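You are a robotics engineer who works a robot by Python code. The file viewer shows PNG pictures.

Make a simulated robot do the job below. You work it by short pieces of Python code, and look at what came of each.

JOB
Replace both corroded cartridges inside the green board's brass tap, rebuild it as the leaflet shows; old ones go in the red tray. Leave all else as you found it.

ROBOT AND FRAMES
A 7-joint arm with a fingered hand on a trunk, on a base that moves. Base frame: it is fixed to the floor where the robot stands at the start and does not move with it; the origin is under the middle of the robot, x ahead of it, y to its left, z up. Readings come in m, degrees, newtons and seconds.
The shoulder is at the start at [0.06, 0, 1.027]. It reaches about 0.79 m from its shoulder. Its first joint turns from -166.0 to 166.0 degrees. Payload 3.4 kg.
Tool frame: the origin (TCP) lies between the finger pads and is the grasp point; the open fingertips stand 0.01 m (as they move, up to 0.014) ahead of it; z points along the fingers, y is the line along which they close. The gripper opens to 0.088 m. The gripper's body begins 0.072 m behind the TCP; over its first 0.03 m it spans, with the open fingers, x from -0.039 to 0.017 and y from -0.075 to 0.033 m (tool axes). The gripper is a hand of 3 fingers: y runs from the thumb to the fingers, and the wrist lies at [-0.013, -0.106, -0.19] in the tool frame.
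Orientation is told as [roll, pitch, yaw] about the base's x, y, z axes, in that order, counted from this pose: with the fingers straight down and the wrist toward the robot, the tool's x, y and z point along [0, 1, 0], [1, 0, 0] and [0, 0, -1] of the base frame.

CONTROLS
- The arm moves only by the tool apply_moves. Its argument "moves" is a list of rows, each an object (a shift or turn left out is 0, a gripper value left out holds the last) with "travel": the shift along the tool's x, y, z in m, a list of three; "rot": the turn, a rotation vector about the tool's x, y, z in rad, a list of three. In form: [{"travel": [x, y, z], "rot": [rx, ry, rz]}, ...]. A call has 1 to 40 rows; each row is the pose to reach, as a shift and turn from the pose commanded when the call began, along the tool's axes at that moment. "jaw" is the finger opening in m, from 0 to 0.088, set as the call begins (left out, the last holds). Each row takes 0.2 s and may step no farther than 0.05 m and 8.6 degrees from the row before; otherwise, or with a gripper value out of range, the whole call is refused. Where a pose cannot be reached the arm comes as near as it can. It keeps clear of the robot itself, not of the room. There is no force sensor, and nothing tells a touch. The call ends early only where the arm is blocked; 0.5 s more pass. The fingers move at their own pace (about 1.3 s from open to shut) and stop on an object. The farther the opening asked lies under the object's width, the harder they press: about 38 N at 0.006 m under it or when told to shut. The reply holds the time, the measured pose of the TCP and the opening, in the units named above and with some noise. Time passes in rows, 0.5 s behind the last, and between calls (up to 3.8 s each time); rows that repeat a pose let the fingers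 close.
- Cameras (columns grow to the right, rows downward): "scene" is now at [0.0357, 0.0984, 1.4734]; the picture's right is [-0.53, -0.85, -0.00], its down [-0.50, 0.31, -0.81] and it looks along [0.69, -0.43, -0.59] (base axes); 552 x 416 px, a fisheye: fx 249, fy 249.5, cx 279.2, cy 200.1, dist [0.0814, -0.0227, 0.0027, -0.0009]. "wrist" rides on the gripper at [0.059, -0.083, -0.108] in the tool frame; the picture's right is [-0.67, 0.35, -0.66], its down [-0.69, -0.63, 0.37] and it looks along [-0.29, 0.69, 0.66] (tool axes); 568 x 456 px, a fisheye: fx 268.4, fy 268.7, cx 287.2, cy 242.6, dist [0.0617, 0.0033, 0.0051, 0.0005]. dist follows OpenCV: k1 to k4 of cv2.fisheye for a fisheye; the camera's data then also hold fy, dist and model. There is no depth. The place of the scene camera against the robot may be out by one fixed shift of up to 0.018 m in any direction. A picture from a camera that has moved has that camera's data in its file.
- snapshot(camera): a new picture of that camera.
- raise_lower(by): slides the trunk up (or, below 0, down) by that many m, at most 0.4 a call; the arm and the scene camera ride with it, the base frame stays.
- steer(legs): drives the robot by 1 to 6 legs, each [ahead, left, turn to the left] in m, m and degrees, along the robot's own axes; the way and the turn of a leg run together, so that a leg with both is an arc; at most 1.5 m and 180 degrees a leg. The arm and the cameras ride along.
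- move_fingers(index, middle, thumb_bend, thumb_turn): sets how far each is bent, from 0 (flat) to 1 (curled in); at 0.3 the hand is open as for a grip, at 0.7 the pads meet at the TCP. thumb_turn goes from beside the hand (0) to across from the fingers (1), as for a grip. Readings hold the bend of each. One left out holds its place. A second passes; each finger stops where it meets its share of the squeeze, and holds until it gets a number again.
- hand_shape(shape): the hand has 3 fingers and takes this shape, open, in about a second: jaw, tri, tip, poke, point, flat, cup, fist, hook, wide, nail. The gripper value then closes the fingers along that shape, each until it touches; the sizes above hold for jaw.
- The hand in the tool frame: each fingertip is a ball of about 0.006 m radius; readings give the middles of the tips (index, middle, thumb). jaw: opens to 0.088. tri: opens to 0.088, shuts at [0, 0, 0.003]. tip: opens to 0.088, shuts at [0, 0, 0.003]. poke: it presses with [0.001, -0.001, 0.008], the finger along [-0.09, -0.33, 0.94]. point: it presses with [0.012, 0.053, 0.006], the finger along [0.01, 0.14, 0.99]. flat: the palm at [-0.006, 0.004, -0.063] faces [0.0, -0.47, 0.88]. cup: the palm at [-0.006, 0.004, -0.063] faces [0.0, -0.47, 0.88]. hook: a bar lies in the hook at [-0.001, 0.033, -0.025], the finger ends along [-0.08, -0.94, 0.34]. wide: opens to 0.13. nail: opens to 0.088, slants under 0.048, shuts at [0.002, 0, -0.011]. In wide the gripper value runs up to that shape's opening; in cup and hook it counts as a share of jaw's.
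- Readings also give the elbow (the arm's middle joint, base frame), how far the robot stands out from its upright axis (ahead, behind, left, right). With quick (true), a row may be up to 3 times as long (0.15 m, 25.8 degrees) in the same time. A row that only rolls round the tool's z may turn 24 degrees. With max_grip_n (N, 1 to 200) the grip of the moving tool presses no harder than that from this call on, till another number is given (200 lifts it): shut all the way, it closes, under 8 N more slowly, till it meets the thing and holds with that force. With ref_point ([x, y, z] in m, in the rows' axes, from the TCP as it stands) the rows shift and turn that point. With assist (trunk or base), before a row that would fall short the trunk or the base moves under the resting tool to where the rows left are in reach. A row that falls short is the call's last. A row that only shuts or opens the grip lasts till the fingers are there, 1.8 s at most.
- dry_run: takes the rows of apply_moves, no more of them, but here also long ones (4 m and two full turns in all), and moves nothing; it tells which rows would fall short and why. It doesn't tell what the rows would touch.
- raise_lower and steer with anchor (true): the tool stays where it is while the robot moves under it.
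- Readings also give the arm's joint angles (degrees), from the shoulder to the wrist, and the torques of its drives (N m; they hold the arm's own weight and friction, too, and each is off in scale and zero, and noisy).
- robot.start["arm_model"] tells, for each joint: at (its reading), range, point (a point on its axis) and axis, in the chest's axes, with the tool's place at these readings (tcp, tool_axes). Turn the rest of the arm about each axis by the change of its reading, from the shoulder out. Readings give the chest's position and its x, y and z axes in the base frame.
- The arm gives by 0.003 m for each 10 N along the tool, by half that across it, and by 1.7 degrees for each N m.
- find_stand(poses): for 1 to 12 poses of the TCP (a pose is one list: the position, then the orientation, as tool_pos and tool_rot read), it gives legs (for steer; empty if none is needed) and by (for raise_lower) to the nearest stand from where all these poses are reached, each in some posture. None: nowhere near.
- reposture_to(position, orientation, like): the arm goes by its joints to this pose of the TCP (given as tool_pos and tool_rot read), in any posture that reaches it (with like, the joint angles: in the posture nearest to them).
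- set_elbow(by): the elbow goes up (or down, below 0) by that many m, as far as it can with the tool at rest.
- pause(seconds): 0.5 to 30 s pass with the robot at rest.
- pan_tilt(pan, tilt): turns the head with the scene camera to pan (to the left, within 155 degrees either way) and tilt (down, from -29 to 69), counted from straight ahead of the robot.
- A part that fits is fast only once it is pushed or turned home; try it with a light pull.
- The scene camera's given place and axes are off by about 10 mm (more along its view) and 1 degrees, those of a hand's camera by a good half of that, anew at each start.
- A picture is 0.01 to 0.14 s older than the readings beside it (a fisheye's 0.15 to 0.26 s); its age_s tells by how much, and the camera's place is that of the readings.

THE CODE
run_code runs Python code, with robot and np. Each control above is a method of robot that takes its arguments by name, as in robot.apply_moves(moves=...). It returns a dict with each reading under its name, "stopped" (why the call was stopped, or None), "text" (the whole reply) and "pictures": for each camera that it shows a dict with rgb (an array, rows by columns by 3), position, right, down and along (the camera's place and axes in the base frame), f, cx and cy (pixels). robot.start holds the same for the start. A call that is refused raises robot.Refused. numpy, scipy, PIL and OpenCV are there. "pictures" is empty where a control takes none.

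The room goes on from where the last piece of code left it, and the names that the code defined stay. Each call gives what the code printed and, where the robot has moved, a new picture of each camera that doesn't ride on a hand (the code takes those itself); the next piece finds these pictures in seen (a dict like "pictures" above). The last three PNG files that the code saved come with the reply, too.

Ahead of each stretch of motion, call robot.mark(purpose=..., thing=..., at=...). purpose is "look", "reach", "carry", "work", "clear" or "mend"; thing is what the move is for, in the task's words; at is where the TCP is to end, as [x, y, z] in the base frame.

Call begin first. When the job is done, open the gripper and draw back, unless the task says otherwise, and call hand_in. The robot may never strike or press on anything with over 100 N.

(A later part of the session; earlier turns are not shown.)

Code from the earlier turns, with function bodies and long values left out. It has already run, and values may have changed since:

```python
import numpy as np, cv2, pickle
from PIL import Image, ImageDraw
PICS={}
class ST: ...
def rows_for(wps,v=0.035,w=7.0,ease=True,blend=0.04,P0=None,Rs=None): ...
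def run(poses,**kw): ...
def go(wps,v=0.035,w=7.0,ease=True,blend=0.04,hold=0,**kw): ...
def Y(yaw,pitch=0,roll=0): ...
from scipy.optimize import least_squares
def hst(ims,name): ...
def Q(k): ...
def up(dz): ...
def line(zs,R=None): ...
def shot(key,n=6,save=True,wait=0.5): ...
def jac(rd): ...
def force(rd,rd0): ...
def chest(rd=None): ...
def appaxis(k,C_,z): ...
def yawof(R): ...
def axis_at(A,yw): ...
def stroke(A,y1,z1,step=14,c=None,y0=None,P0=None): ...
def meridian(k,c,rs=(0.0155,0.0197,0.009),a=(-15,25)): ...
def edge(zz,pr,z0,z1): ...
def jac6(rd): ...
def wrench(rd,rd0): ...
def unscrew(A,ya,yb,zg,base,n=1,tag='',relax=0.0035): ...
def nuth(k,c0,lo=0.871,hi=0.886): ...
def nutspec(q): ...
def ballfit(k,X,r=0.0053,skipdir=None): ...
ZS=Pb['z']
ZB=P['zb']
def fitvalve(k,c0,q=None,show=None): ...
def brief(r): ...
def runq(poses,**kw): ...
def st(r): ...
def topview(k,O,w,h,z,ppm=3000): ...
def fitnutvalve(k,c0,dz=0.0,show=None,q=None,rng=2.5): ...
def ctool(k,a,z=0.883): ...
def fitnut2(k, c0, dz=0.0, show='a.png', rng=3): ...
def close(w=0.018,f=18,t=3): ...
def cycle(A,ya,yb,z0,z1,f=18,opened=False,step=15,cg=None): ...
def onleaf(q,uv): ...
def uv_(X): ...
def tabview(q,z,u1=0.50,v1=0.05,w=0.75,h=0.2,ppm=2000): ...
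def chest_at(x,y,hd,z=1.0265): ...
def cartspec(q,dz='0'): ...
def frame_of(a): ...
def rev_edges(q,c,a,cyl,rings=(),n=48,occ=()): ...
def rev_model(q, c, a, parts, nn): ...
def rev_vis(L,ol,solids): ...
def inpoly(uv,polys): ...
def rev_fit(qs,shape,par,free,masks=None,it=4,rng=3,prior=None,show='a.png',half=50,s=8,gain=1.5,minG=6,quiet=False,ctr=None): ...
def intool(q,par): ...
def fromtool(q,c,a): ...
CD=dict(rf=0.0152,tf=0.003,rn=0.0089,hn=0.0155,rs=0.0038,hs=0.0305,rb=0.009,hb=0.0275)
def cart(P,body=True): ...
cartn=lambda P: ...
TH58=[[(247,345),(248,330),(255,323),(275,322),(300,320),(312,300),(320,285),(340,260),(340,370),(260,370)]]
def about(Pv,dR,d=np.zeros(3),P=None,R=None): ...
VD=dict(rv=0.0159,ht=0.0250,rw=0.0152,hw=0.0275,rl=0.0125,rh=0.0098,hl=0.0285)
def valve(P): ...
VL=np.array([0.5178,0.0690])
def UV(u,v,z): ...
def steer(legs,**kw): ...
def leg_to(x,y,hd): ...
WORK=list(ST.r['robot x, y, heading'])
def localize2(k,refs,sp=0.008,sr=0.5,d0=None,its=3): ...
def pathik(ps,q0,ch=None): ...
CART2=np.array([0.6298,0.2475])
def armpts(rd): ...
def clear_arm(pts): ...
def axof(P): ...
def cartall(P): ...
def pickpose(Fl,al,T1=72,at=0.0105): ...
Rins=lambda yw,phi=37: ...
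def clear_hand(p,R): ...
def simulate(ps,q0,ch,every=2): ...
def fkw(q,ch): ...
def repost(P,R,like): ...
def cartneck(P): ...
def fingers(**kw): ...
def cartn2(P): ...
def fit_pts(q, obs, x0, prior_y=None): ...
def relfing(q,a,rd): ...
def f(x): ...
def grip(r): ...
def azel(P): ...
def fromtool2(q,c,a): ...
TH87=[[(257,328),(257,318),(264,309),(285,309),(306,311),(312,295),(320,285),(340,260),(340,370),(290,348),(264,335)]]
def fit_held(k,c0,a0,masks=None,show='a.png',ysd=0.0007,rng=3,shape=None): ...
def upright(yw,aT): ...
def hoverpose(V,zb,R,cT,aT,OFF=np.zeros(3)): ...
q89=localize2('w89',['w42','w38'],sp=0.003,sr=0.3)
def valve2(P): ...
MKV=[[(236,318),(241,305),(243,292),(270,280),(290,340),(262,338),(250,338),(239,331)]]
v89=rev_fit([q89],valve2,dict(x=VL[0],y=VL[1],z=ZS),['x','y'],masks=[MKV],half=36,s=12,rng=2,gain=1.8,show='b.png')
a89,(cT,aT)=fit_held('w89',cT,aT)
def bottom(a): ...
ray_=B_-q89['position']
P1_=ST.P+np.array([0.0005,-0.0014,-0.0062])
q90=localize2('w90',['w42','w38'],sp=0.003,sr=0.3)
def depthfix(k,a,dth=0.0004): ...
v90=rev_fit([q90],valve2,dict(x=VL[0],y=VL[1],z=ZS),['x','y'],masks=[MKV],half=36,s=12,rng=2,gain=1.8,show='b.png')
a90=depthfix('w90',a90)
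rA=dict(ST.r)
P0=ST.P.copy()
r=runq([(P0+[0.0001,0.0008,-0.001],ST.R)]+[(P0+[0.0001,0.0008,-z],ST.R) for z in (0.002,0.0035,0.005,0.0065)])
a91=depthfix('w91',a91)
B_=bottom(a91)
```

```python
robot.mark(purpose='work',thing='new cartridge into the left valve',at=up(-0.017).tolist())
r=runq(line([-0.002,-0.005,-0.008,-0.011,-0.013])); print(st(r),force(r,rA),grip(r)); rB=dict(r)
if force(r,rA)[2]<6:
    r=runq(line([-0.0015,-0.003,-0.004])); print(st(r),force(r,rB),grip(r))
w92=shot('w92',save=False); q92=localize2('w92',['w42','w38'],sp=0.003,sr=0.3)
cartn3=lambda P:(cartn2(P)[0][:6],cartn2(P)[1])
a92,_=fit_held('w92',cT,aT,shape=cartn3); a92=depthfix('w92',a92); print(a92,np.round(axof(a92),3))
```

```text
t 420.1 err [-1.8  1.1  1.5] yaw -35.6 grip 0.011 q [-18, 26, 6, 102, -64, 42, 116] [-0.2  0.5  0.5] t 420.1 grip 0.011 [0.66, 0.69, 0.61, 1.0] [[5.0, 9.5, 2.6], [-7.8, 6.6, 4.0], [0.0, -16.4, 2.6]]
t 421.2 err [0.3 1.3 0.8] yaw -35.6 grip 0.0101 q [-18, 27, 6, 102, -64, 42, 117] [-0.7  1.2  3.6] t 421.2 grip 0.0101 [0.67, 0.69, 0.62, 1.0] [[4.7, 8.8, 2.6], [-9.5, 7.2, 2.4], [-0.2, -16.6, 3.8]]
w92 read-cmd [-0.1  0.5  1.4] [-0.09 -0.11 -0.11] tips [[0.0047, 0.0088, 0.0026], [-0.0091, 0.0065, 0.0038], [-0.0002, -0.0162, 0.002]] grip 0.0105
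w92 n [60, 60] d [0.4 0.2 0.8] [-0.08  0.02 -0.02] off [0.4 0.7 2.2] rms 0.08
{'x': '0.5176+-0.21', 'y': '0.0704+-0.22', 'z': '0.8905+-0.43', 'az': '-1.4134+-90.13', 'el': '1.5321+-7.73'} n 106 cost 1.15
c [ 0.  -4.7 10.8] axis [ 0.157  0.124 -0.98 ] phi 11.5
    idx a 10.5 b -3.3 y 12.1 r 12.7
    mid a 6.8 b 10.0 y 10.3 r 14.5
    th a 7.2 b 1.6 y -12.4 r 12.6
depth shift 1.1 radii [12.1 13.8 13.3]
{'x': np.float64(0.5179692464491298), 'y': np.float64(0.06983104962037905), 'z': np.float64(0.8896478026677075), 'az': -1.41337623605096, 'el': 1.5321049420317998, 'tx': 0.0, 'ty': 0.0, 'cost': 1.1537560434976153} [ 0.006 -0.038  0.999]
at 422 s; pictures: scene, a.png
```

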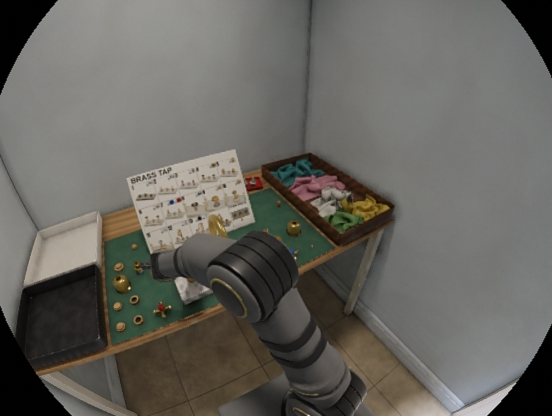

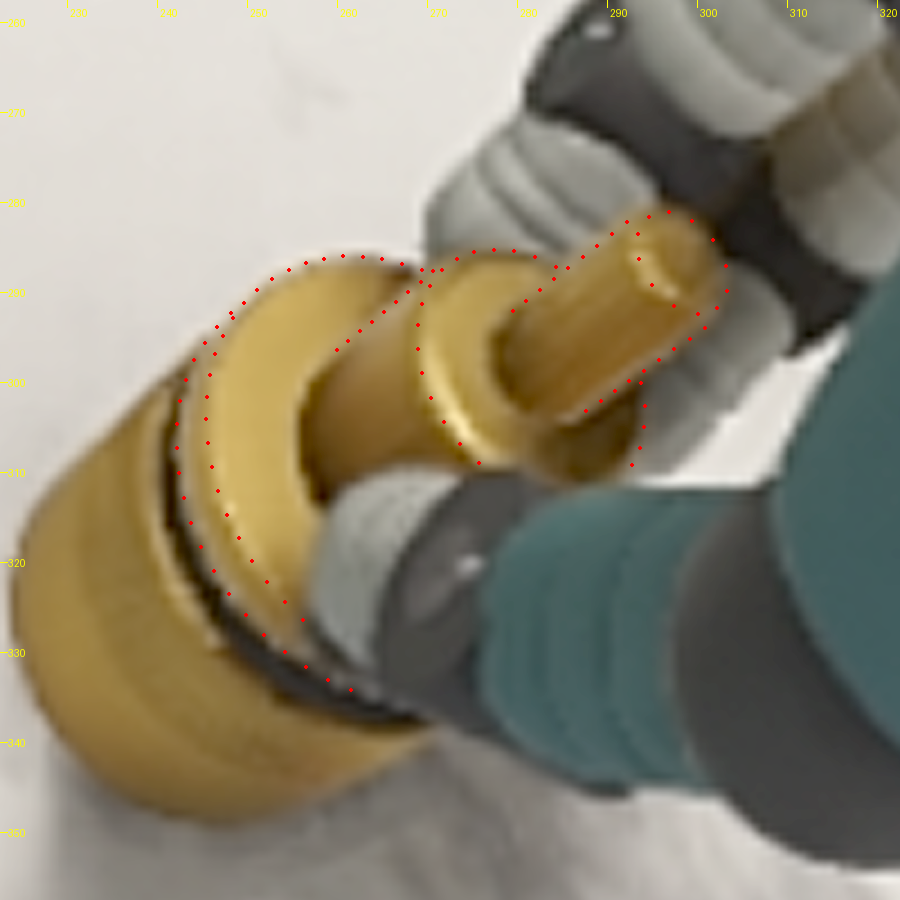

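```python
r=runq(line([-0.001,-0.002])); print(st(r),force(r,rB),grip(r))
robot.mark(purpose='clear',thing='new left cartridge',at=up(0.045).tolist())
r=runq([(up(0.001),ST.R)]*3,jaw=0.036); print(st(r))
r=go([(up(0.045),Y(-30,-2,3))],v=0.02)
w93=shot('w93'); q93=localize2('w93',['w42','w38'],sp=0.003,sr=0.3)
a93=rev_fit([q93],cartn3,dict(x=VL[0],y=VL[1],z=0.888),['x','y','z','tx','ty'],masks=[TH58],show='a.png',half=40,s=11,prior={'x':(0.5179,0.0004),'y':(0.0693,0.0004)})
```

```text
t 422.3 err [0.1 1.4 2.4] yaw -35.6 grip 0.0106 q [-18, 27, 6, 102, -64, 41, 117] [-1.6  0.9  6.8] t 422.3 grip 0.0106 [0.67, 0.7, 0.61, 1.0] [[4.7, 8.8, 2.6], [-9.1, 6.5, 3.8], [-0.2, -16.2, 2.0]]
t 423.4 err [-0.7  1.4 -0.4] yaw -35.6 grip 0.0364 q [-18, 27, 6, 102, -64, 41, 117]
t 424.7 stop None pos [0.5184, 0.0667, 0.9428] rot [3.1, -2.1, -29.9] err mm [-0.6  0.7 -0.6] deg [ 0.  -0.1  0.1] grip 0.0366
   q [-12.8, 25.0, 10.9, 94.3, -51.1, 49.3, 92.1] tq [0.29, -9.59, 0.68, -5.35, -0.27, 0.03, -0.03] trunk 1.0262
w93 read-cmd [-0.4  0.7  0.2] [ 0.15 -0.09  0.06] tips [[0.0052, 0.0241, 0.0038], [-0.0093, 0.0235, 0.003], [0.0001, -0.0256, 0.0019]] grip 0.0366
w93 n [60, 60] d [ 1.1 -0.4  0.2] [-0.02  0.06 -0.13] off [0.7 0.3 0.4] rms 0.07
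{'x': '0.5155+-0.13', 'y': '0.0740+-0.24', 'z': '0.8955+-0.51', 'tx': '0.0329+-5.43', 'ty': '-0.0487+-8.75'} n 145 cost 1.81
at 425 s; pictures: scene, w.png, a.png
```

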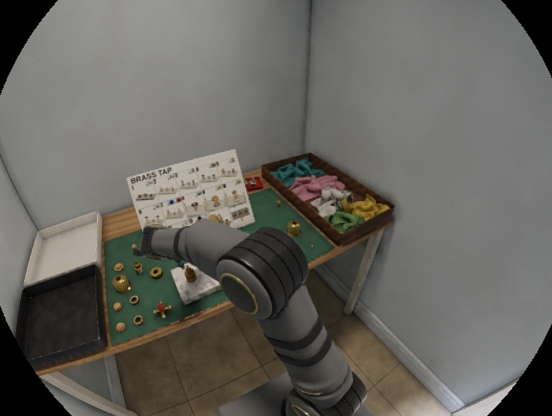

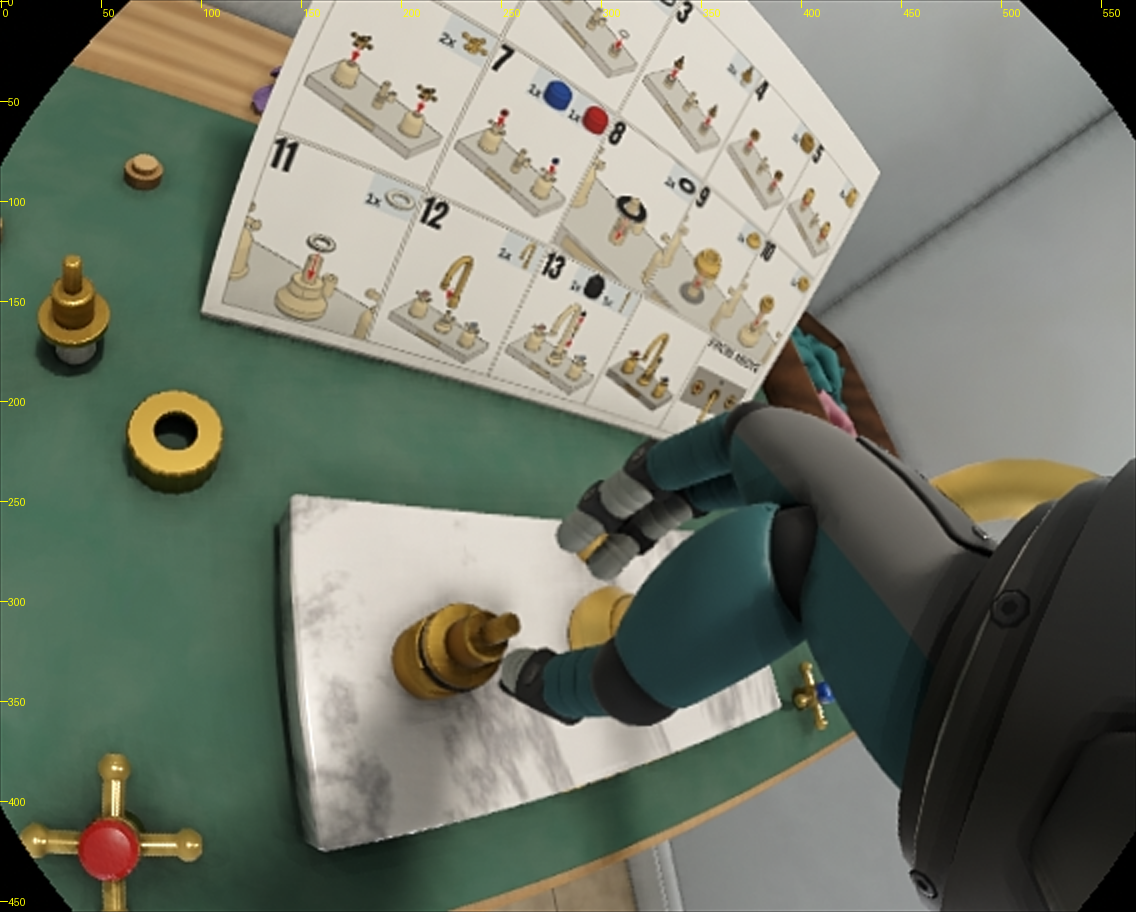

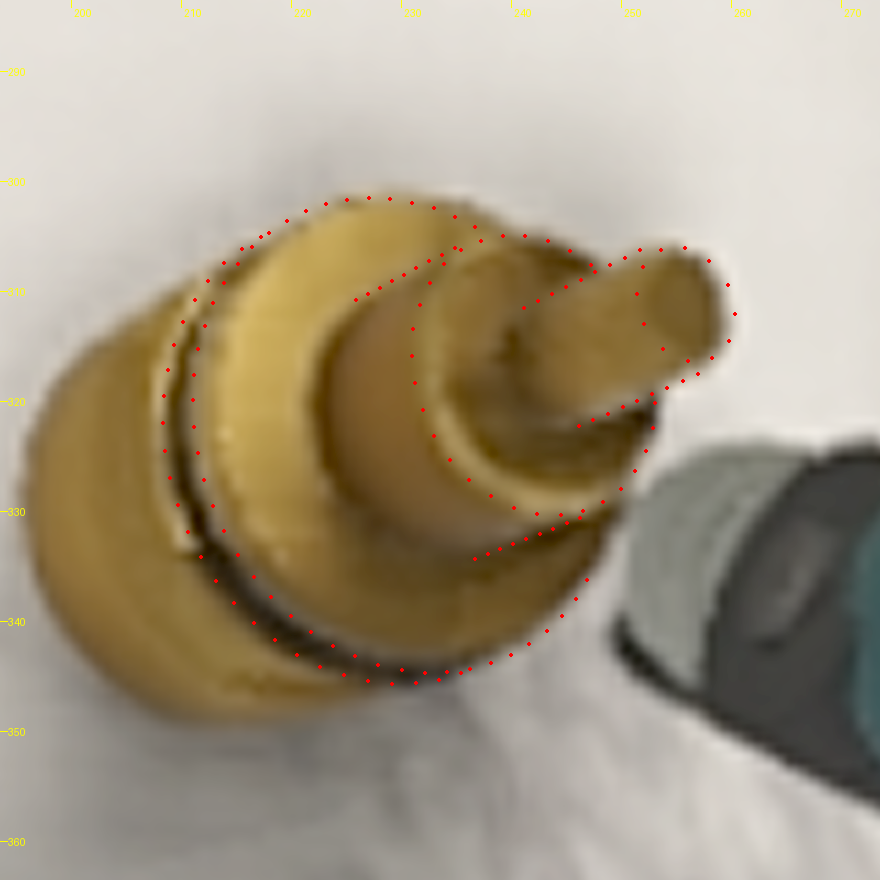

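```python
cartup=lambda P:([('c',0.0152,0,100,260),('c',0.0088,0,-80,80),('c',0.0085,0.0147,90,270),('s',0.0088,0,0.0147),('s',0.0038,0.0147,0.0296),('c',0.0035,0.0296,90,270)],cartn2(P)[1])
for k,V in (('w57',VL),('w58',VL),('w65',(0.5556,-0.1303)),('w93',(0.5179,0.0693))):
    rev_fit([Q(k)],cartup,dict(x=V[0],y=V[1],z=0.8885),['z'],masks=[TH58],show='a.png',half=40,s=11,rng=1.5)
```

```text
{'z': '0.8886+-0.12'} n 69 cost 2.01
{'z': '0.8887+-0.09'} n 78 cost 2.61
{'z': '0.8898+-0.13'} n 83 cost 1.47
{'z': '0.8895+-0.14'} n 78 cost 1.31
at 425 s; pictures: a.png
```

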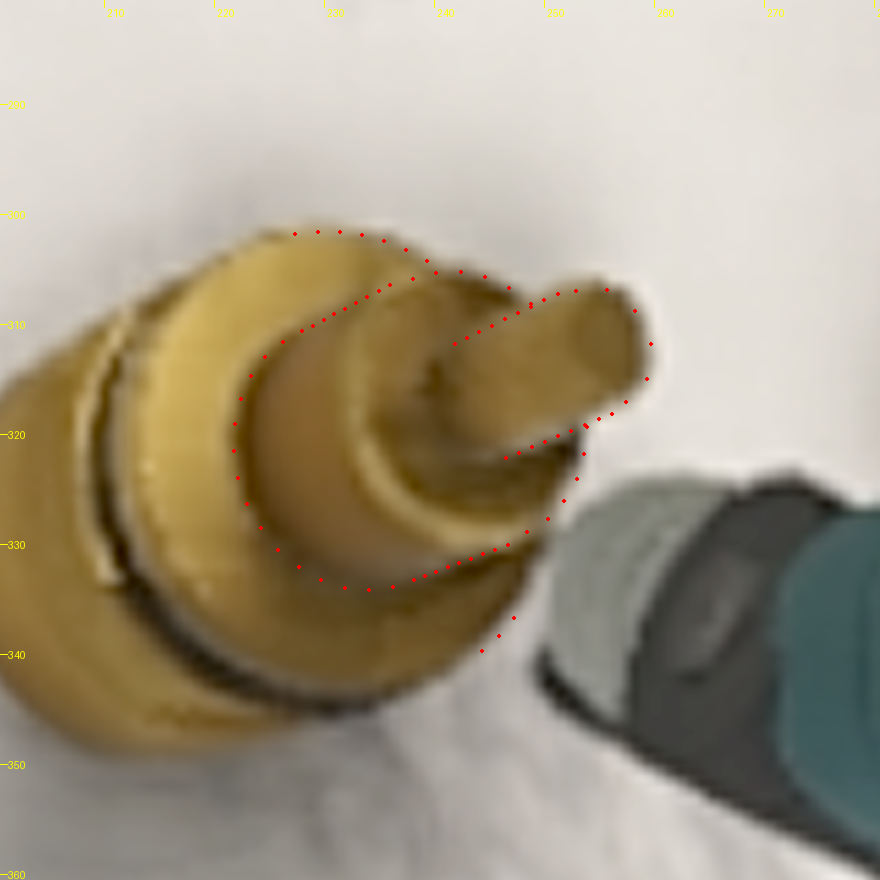

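```python
VL=np.array([0.5179,0.0693]); VR=np.array([0.5556,-0.1303])
R=Y(20,-2); b0=ST.r['robot x, y, heading']; dB=np.array([WORK[0]-b0[0],WORK[1]-b0[1],0])
G=np.array([*CART2,ZB+0.0238+0.0078])-R@np.array([-0.0006,-0.0015,0.003])
Hc=G+[0,0,0.06]
ps=rows_for([(ST.P+[-0.015,0.05,0.003],Y(-18,-2)),(Hc-dB,R)],v=0.035); o=simulate(ps,ST.r['joint angles'],chest(ST.r),3)
ch=chest_at(WORK[0],WORK[1],8.5); simulate(rows_for([(G,R)],P0=Hc,Rs=R),o[-1][0],ch,3)
robot.mark(purpose='reach',thing='new cartridge for the right valve',at=G.tolist())
r=run(ps,jaw=0.036)
r=steer([leg_to(WORK[0],WORK[1],ST.r['robot x, y, heading'][2])]); print(clear_arm(armpts(r)))
w94=shot('w94'); q94=localize2('w94',['w42','w38'])
a94=rev_fit([q94],cartn2,dict(x=CART2[0],y=CART2[1],z=ZB+0.0235),['x','y'],masks=[TH58],show='a.png',half=40,s=9)
```

```text
0 [0.516 0.077 0.944] [-14  25  12  94 -51  49  91] e 0.0 arm-spout 0.138 hand spout/table [0.058 0.145] wrist [0.41 0.11 1.13]
3 [0.499 0.143 0.941] [-15  26  16  93 -53  44  79] e 0.0 arm-spout 0.188 hand spout/table [0.132 0.143] wrist [0.39 0.15 1.13]
6 [0.487 0.2   0.929] [-14  29  22  92 -53  34  65] e 0.0 arm-spout 0.217 hand spout/table [0.195 0.131] wrist [0.38 0.16 1.11]
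8 [0.482 0.223 0.924] [-12  32  25  90 -52  31  57] e 0.0 arm-spout 0.218 hand spout/table [0.208 0.126] wrist [0.38 0.17 1.11]
0 [0.631 0.249 0.914] [-13  33  24  91 -54  31  59] e 0.0 arm-spout 0.171 hand spout/table [0.219 0.116] wrist [0.53 0.2  1.1 ]
3 [0.631 0.249 0.864] [-18  37  18  92 -61  25  69] e 0.0 arm-spout 0.159 hand spout/table [0.218 0.066] wrist [0.53 0.2  1.05]
3 [0.631 0.249 0.864] [-18  37  18  92 -61  25  69] e 0.0 arm-spout 0.159 hand spout/table [0.218 0.066] wrist [0.53 0.2  1.05]
t 427.6 stop None pos [0.4818, 0.224, 0.9242] rot [-0.2, -2.3, 19.9] err mm [-0.2  0.8  0.1] deg [-0.1 -0.4 -0.1] grip 0.0366
   q [-11.7, 32.0, 26.0, 90.4, -53.0, 31.7, 57.6] tq [0.47, -9.52, 1.82, -5.41, -0.1, -0.21, 0.0] trunk 1.0268
t 429.1 stop None pos [0.6329, 0.2484, 0.925] rot [0.0, -2.1, 19.9] err mm [-3.9  0.8  0.9] deg [ 0.  -0.1  0.4] grip 0.0366
   q [-11.4, 32.0, 26.3, 90.3, -52.5, 31.8, 57.1] tq [0.29, -9.48, 1.31, -5.26, -0.16, -0.21, -0.02] trunk 1.0256
base [-0.0193 -0.1248  8.8   ] -> [ 0.1325 -0.0961  8.3   ] stands out [0.601, 0.258, 0.323, 0.276]
[0.187 0.176 0.173 0.235]
w94 read-cmd [-3.   0.4  0.5] [-0.03 -0.    0.42] tips [[0.0052, 0.0241, 0.0038], [-0.0093, 0.0235, 0.003], [0.0001, -0.0256, 0.0019]] grip 0.0366
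w94 n [18, 21] d [ 1.  -0.9 -0.6] [ 0.07  0.02 -0.05] off [-2.  -0.5 -0. ] rms 0.16
{'x': '0.6293+-0.05', 'y': '0.2476+-0.04'} n 161 cost 1.28
at 430 s; pictures: scene, w.png, a.png
```

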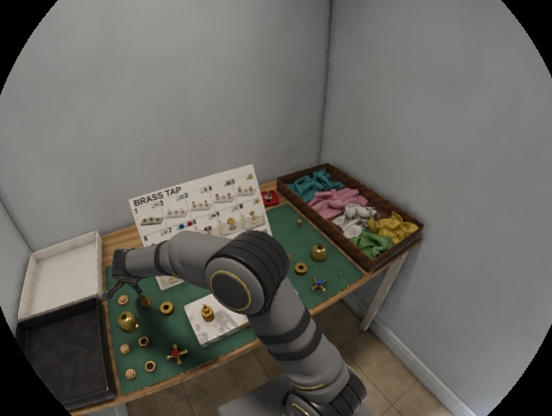

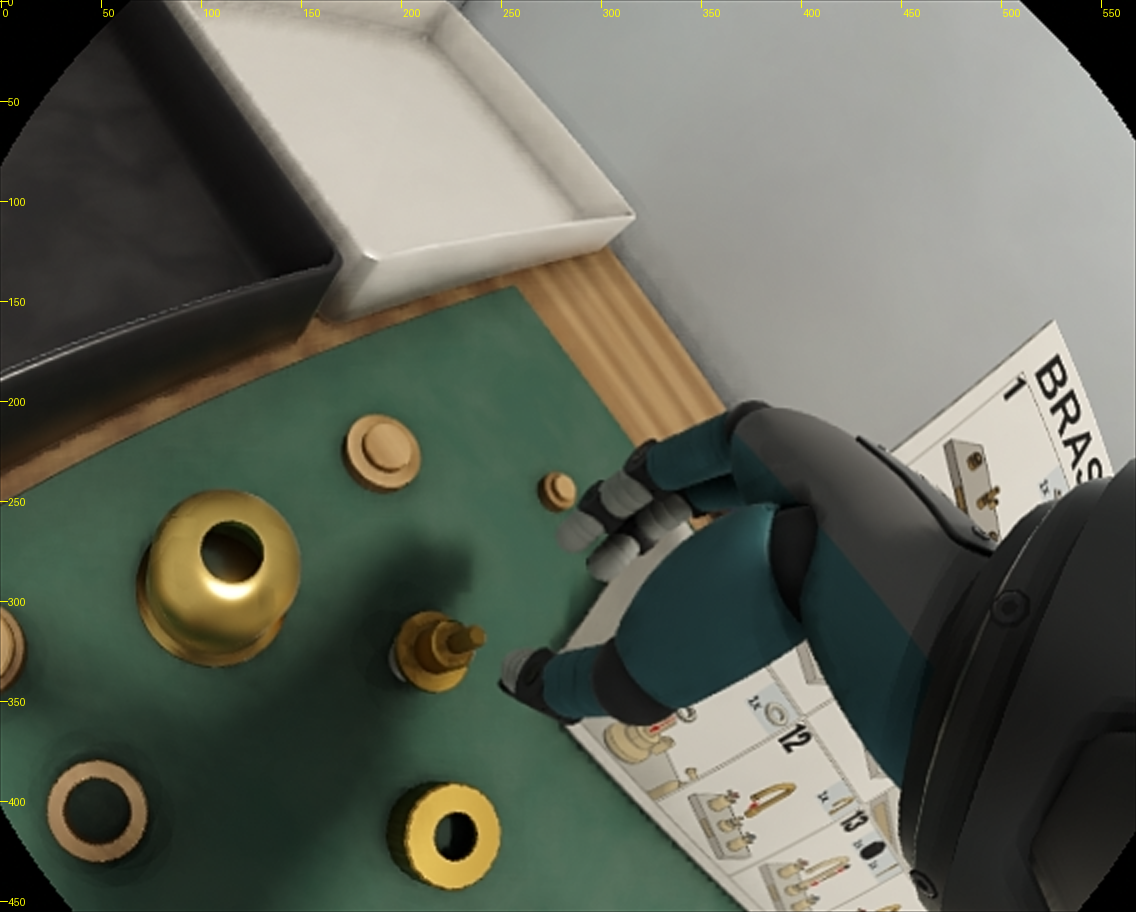

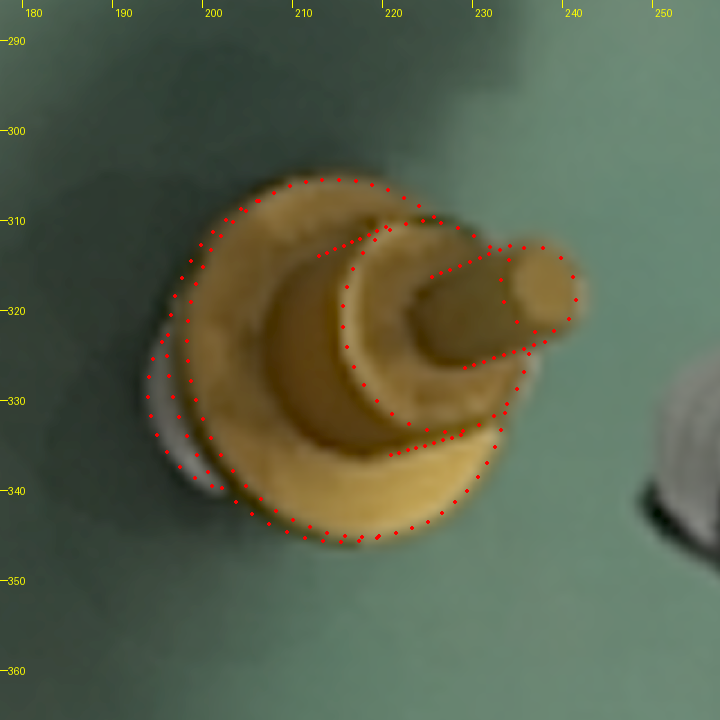

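```python
R=ST.R.copy(); OFF=np.array([-0.0022,-0.0002,0.0003]); q=Q('w94')
G=np.array([0.6295,0.2476,ZB+0.0235])-q['tR']@np.array([-0.0002,-0.002,0.0115])-OFF
robot.mark(purpose='reach',thing='new cartridge for the right valve',at=G.tolist())
r=go([(G+[0,0,0.03],R),(G,R)],v=0.02); print(clear_arm(armpts(r)))
w95=shot('w95',save=False); q95=localize2('w95',['w42','w38'],sp=0.002,sr=0.2)
a95=rev_fit([q95],cartn2,dict(x=0.6295,y=0.2476,z=ZB+0.0235),['x','y'],masks=[TH58],show='a.png',half=45,s=9); relfing(q95,a95,w95['rd']);
```

```text
t 431.1 stop None pos [0.6297, 0.2505, 0.8648] rot [-0.1, -1.9, 20.0] err mm [-3.4  2.   0.6] deg [-0.1  0.1  0.5] grip 0.0366
   q [-17.9, 36.8, 18.1, 93.1, -61.6, 24.6, 69.1] tq [-0.28, -10.29, 1.02, -4.56, -0.25, -0.27, 0.03] trunk 1.0256
[0.175 0.162 0.16  0.23 ]
w95 read-cmd [-3.3  0.9  0.8] [-0.07  0.07  0.44] tips [[0.0052, 0.0241, 0.0038], [-0.0093, 0.0235, 0.003], [0.0001, -0.0256, 0.0019]] grip 0.0366
w95 n [7, 8] d [ 0.6 -0.4 -0. ] [0.05 0.01 0.02] off [-2.7  0.5  0.7] rms 0.18
{'x': '0.6287+-0.06', 'y': '0.2479+-0.04'} n 130 cost 1.11
c [-0.4 -2.4 11.9] axis [ 0.     0.033 -0.999] phi 1.9
    idx a 9.0 b -5.6 y 26.2 r 26.8
    mid a 9.8 b 8.9 y 25.6 r 27.1
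    th a 9.2 b -0.5 y -23.5 r 23.5
at 432 s; pictures: scene, a.png
```

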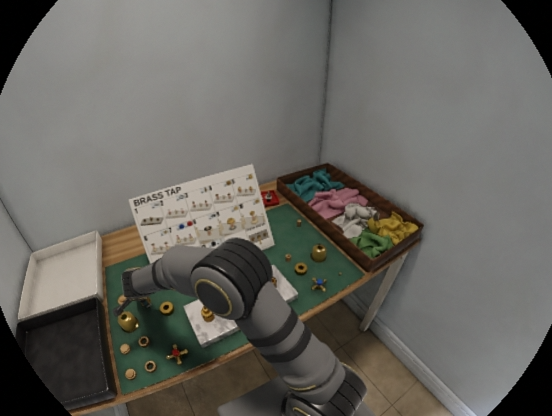

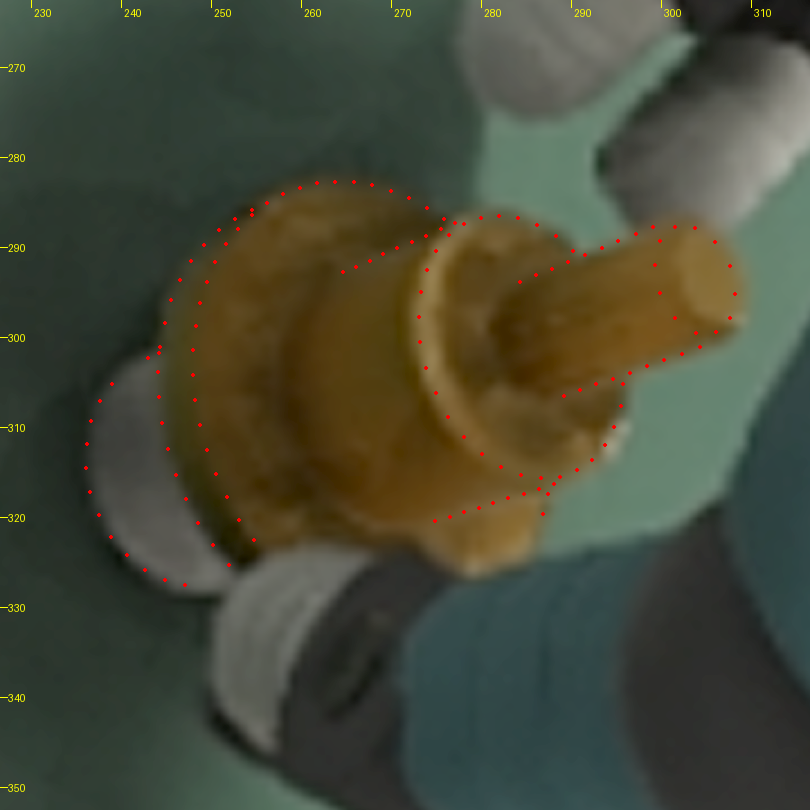

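```python
r=runq([(ST.P,ST.R)],jaw=0.0,max_grip_n=6); print(grip(r))
robot.mark(purpose='carry',thing='new cartridge into the right valve',at=[float(VR[0]),float(VR[1]),0.90])
r=runq(line([0.0,0.0,0.002,0.005,0.008])); print(grip(r))
w96=shot('w96',save=False,wait=0.7); print(grip(ST.r))
a96,(cT,aT)=fit_held('w96',[-0.0004,-0.002,0.012],[0,0.03,-1]); depthfix('w96',a96);
```

```text
t 433.3 grip 0.0106 [0.68, 0.66, 0.62, 1.0] [[5.6, 7.7, 3.4], [-10.3, 9.4, 2.8], [-0.3, -14.7, 2.1]]
t 434.7 grip 0.0084 [0.68, 0.67, 0.64, 1.0] [[5.2, 7.2, 4.1], [-10.3, 9.4, 2.8], [0.8, -15.3, 3.2]]
w96 read-cmd [-2.9  1.5  0.3] [-0.02  0.06  0.46] tips [[0.0052, 0.0072, 0.0041], [-0.0103, 0.0094, 0.0028], [0.0008, -0.0153, 0.0032]] grip 0.0084
t 435.4 grip 0.0084 [0.68, 0.67, 0.64, 1.0] [[5.2, 7.2, 4.1], [-10.3, 9.4, 2.8], [0.8, -15.3, 3.2]]
{'x': '0.6367+-0.58', 'y': '0.2456+-0.16', 'z': '0.8513+-0.75', 'az': '-24.4133+-68.26', 'el': '1.4684+-5.67'} n 91 cost 1.78
c [-6.4  3.8 21.3] axis [ 0.037  0.129 -0.991] phi 7.7
    idx a 17.9 b -10.9 y 1.0 r 11.0
    mid a 18.9 b 4.5 y 3.1 r 5.5
    th a 15.7 b -6.5 y -21.2 r 22.3
depth shift -12.6 radii [10.8 14.1 13.9]
at 435 s; pictures: scene, a.png
```

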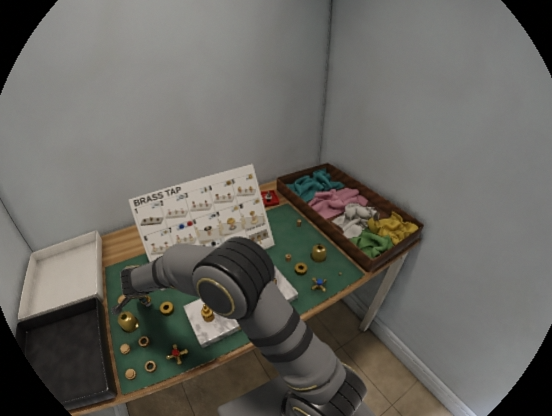

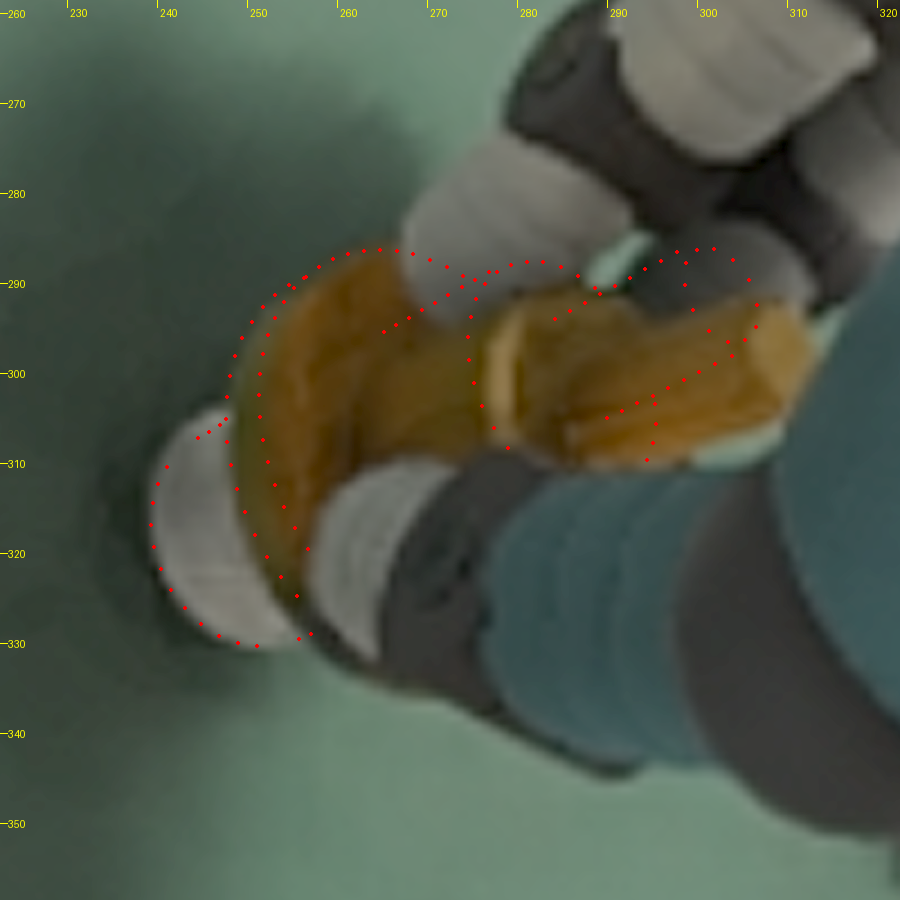

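```python
q96=Q('w96')
a1=fit_pts(q96,[(0.0296,(308.5,297.5)),(0.0147,(288,303.5)),(-0.0238,(251,317))],[*(q96['tP']+q96['tR']@np.array([-0.003,-0.002,0.012])),0.3,1.55],-0.002)
c_,a_=intool(q96,a1); print(c_,a_)
par=fromtool(q96,c_,a_)
a96=rev_fit([q96],cartn2,par,['x','y','z','tx','ty'],show='a.png',rng=2,it=5,half=50,s=9,gain=2,masks=[[TH87[0],[(266,275),(266,290),(272,296),(280,290),(290,280)]]],prior={n:(par[n],0.001) for n in 'xyz'})
a96=depthfix('w96',a96); cT,aT=relfing(q96,a96,w96['rd']); print(bottom(a96))
```

```text
[-0.00335837 -0.00225887  0.0115442 ] [ 7.07575098e-04  1.88557402e-02 -9.99821964e-01]
{'x': '0.6281+-0.34', 'y': '0.2465+-0.10', 'z': '0.8622+-0.46', 'tx': '-0.0122+-4.33', 'ty': '-0.0133+-2.85'} n 94 cost 1.01
depth shift 1.8 radii [12.9 13.7 13.5]
c [-3.3 -2.6 11.6] axis [-0.008  0.018 -1.   ] phi 1.1
    idx a 7.6 b -8.6 y 9.6 r 12.9
    mid a 9.1 b 6.9 y 11.8 r 13.7
    th a 8.1 b -4.2 y -12.9 r 13.5
[0.62957606 0.24649098 0.83704015]
at 435 s; pictures: a.png
```

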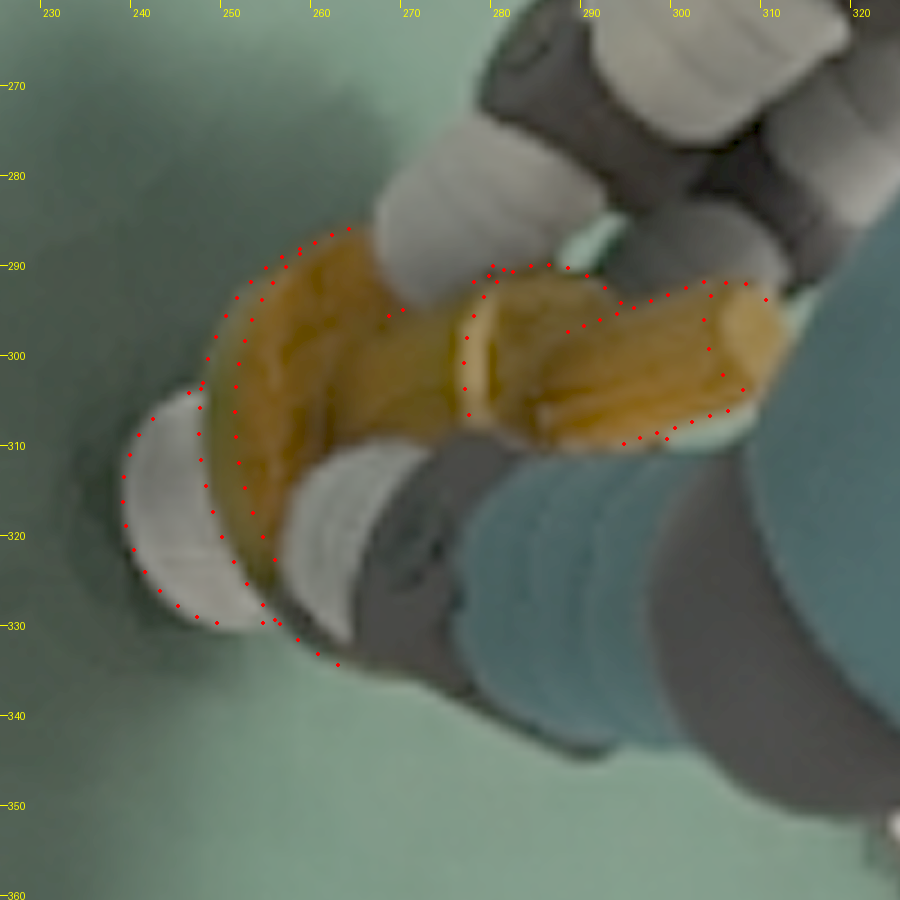

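```python
robot.mark(purpose='mend',thing='new cartridge for the right valve',at=up(-0.0076).tolist())
r=runq(line([-0.003,-0.006,-0.0078])); print(grip(r))
r=fingers(index=0.62,middle=0.64,thumb_bend=0.57)
r=runq([(ST.P+ST.R@np.array([-0.0033,0,0]),ST.R)]); print(st(r))
w97=shot('w97',save=False); q97=Q('w97')
TH97=[[(251,337),(252,322),(260,315),(290,315),(310,300),(340,260),(340,370),(270,355)]]
a97=rev_fit([q97],cartn2,dict(x=0.6295,y=0.2467,z=ZB+0.0235),['x','y'],masks=[TH97],show='a.png',half=45,s=9,gain=2); relfing(q97,a97,w97['rd']);
```

```text
t 436.3 grip 0.0084 [0.68, 0.67, 0.64, 1.0] [[5.2, 7.2, 4.1], [-10.3, 9.4, 2.8], [0.8, -15.3, 3.2]]
t 437.6 None grip 0.022 [0.63, 0.64, 0.57, 1.0] [[4.8, 13.9, 4.2], [-9.6, 11.8, 2.4], [-1.5, -23.4, 2.3]]
t 438.2 err [-4.4  0.9  1. ] yaw 20.0 grip 0.0224 q [-18, 36, 18, 94, -62, 24, 69]
w97 read-cmd [-4.4  1.   1.1] [0.02 0.07 0.42] tips [[0.0048, 0.0139, 0.0042], [-0.0096, 0.0118, 0.0024], [-0.0022, -0.0223, 0.0037]] grip 0.0224
{'x': '0.6275+-0.06', 'y': '0.2467+-0.04'} n 122 cost 1.16
c [ 1.  -2.5 12.5] axis [ 0.001  0.034 -0.999] phi 1.9
    idx a 8.9 b -3.8 y 16.1 r 16.6
    mid a 10.6 b 10.6 y 14.0 r 17.6
    th a 8.1 b 3.2 y -20.0 r 20.3
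at 439 s; pictures: scene, a.png
```

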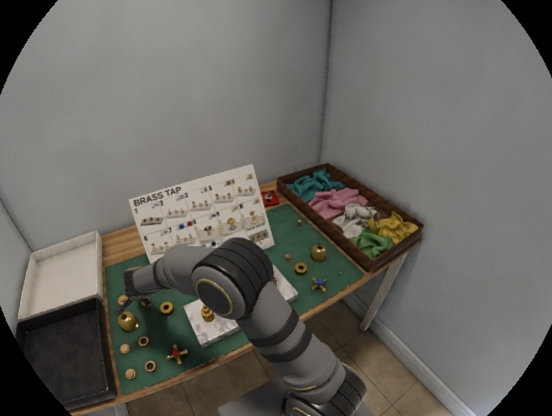

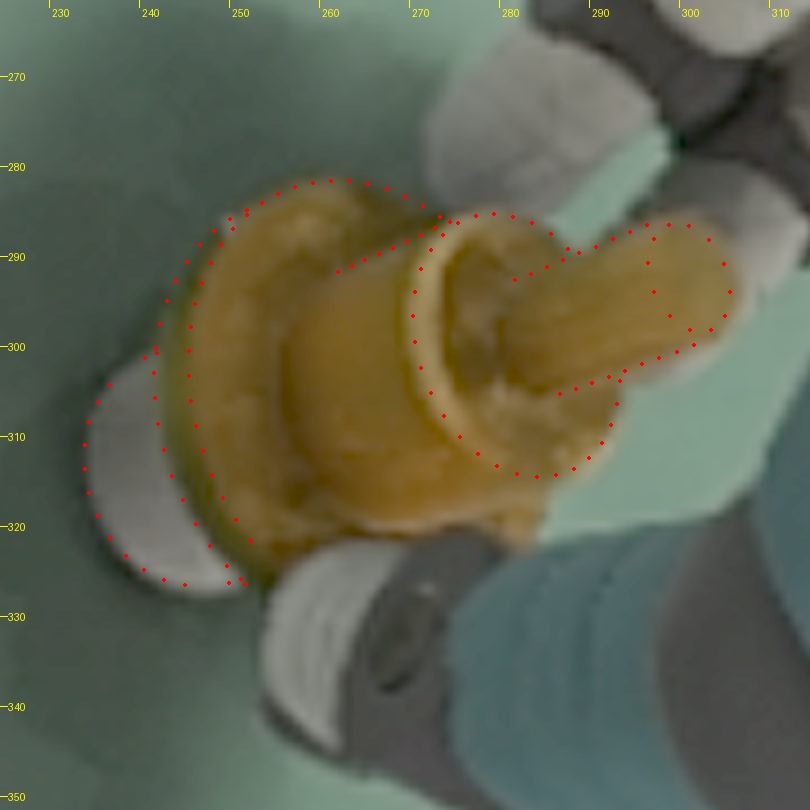

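```python
r=fingers(index=0.66,middle=0.687,thumb_bend=0.70)
robot.mark(purpose='carry',thing='new cartridge into the right valve',at=[float(VR[0]),float(VR[1]),0.90])
r=runq(line([0.0,0.002,0.005,0.008])); print(grip(r))
w98=shot('w98',save=False,wait=0.7); print(grip(ST.r)); q98=Q('w98')
def held(k,c0,a0,shape=cartn2,rng=3,masks=None,show='a.png'):
    q=Q(k); par=fromtool(q,np.array(c0),np.array(a0))
    a=rev_fit([q],shape,par,['x','y','z','tx','ty'],show=show,rng=rng,it=6,half=50,s=9,gain=1.8,masks=[masks or TH87],prior={n:(par[n],0.001) for n in 'xyz'})
    a=depthfix(k,a); c_,a_=relfing(q,a,PICS[k]['rd']); return a,c_,a_
a98,cT,aT=held('w98',[0.0002,-0.0025,0.0125],[0,0.03,-1])
```

```text
t 440.1 None grip 0.0132 [0.64, 0.67, 0.67, 1.0] [[4.8, 12.2, 3.9], [-8.5, 8.7, 2.3], [-1.8, -15.6, 2.9]]
t 441.4 grip 0.0124 [0.63, 0.67, 0.69, 1.0] [[4.8, 12.2, 3.9], [-9.9, 7.9, 3.9], [-2.9, -13.9, 4.4]]
w98 read-cmd [-3.4  0.4  1.5] [-0.05 -0.02  0.43] tips [[0.0048, 0.0122, 0.0039], [-0.0099, 0.0079, 0.0039], [-0.0029, -0.0139, 0.0044]] grip 0.0124
t 442.1 grip 0.0124 [0.63, 0.67, 0.69, 1.0] [[4.8, 12.2, 3.9], [-9.9, 7.9, 3.9], [-2.9, -13.9, 4.4]]
{'x': '0.6298+-0.27', 'y': '0.2466+-0.07', 'z': '0.8609+-0.37', 'tx': '-0.0356+-3.78', 'ty': '0.0120+-3.13'} n 121 cost 1.01
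depth shift 0.9 radii [13.4 13.7 13.9]
c [ 0.7 -0.6 13.6] axis [ 0.022  0.006 -1.   ] phi 1.3
    idx a 9.9 b -3.9 y 12.8 r 13.4
    mid a 9.5 b 10.8 y 8.5 r 13.7
    th a 9.1 b 3.8 y -13.3 r 13.9
at 442 s; pictures: scene, a.png
```

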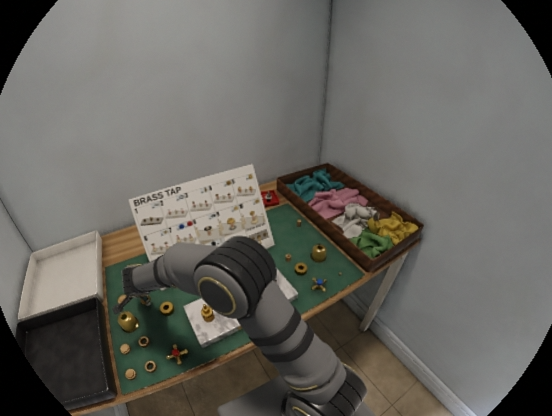

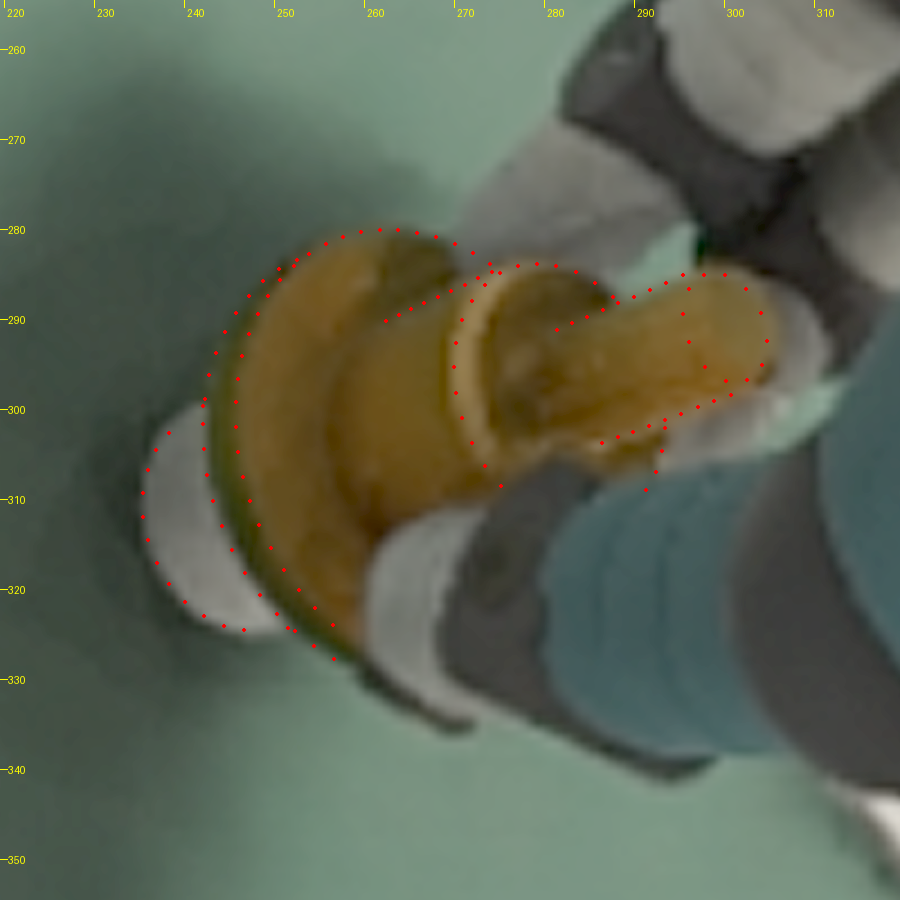

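```python
w99=shot('w99',save=False,wait=4.0); print(grip(ST.r)); q99=Q('w99')
a99,cT,aT=held('w99',cT,aT,rng=2,show=None)
A_=PICS['w98']['rgb'][265:345,228:318].astype(float); B_=PICS['w99']['rgb'][265:345,228:318].astype(float)
d=np.clip(128+4*(B_*A_.mean()/B_.mean()-A_),0,255).astype(np.uint8)
hst([Image.fromarray(np.clip(x*1.7,0,255).astype(np.uint8)).resize((540,480),Image.BICUBIC) for x in (A_,B_)]+[Image.fromarray(d).resize((540,480),Image.BICUBIC)],'a.png')
```

```text
w99 read-cmd [-3.4  0.4  1.4] [-0.05 -0.02  0.43] tips [[0.0048, 0.0122, 0.0039], [-0.0099, 0.0079, 0.0039], [-0.0029, -0.0139, 0.0044]] grip 0.0124
t 446.1 grip 0.0124 [0.63, 0.67, 0.69, 1.0] [[4.8, 12.2, 3.9], [-9.9, 7.9, 3.9], [-2.9, -13.9, 4.4]]
{'x': '0.6301+-0.27', 'y': '0.2466+-0.07', 'z': '0.8606+-0.37', 'tx': '-0.0344+-3.79', 'ty': '0.0118+-3.22'} n 121 cost 1.03
depth shift 0.6 radii [13.3 13.7 13.9]
c [ 0.7 -0.6 13.7] axis [ 0.022  0.007 -1.   ] phi 1.3
    idx a 9.9 b -3.9 y 12.8 r 13.3
    mid a 9.6 b 10.8 y 8.5 r 13.7
    th a 9.1 b 3.8 y -13.3 r 13.9
at 446 s; pictures: scene, a.png
```

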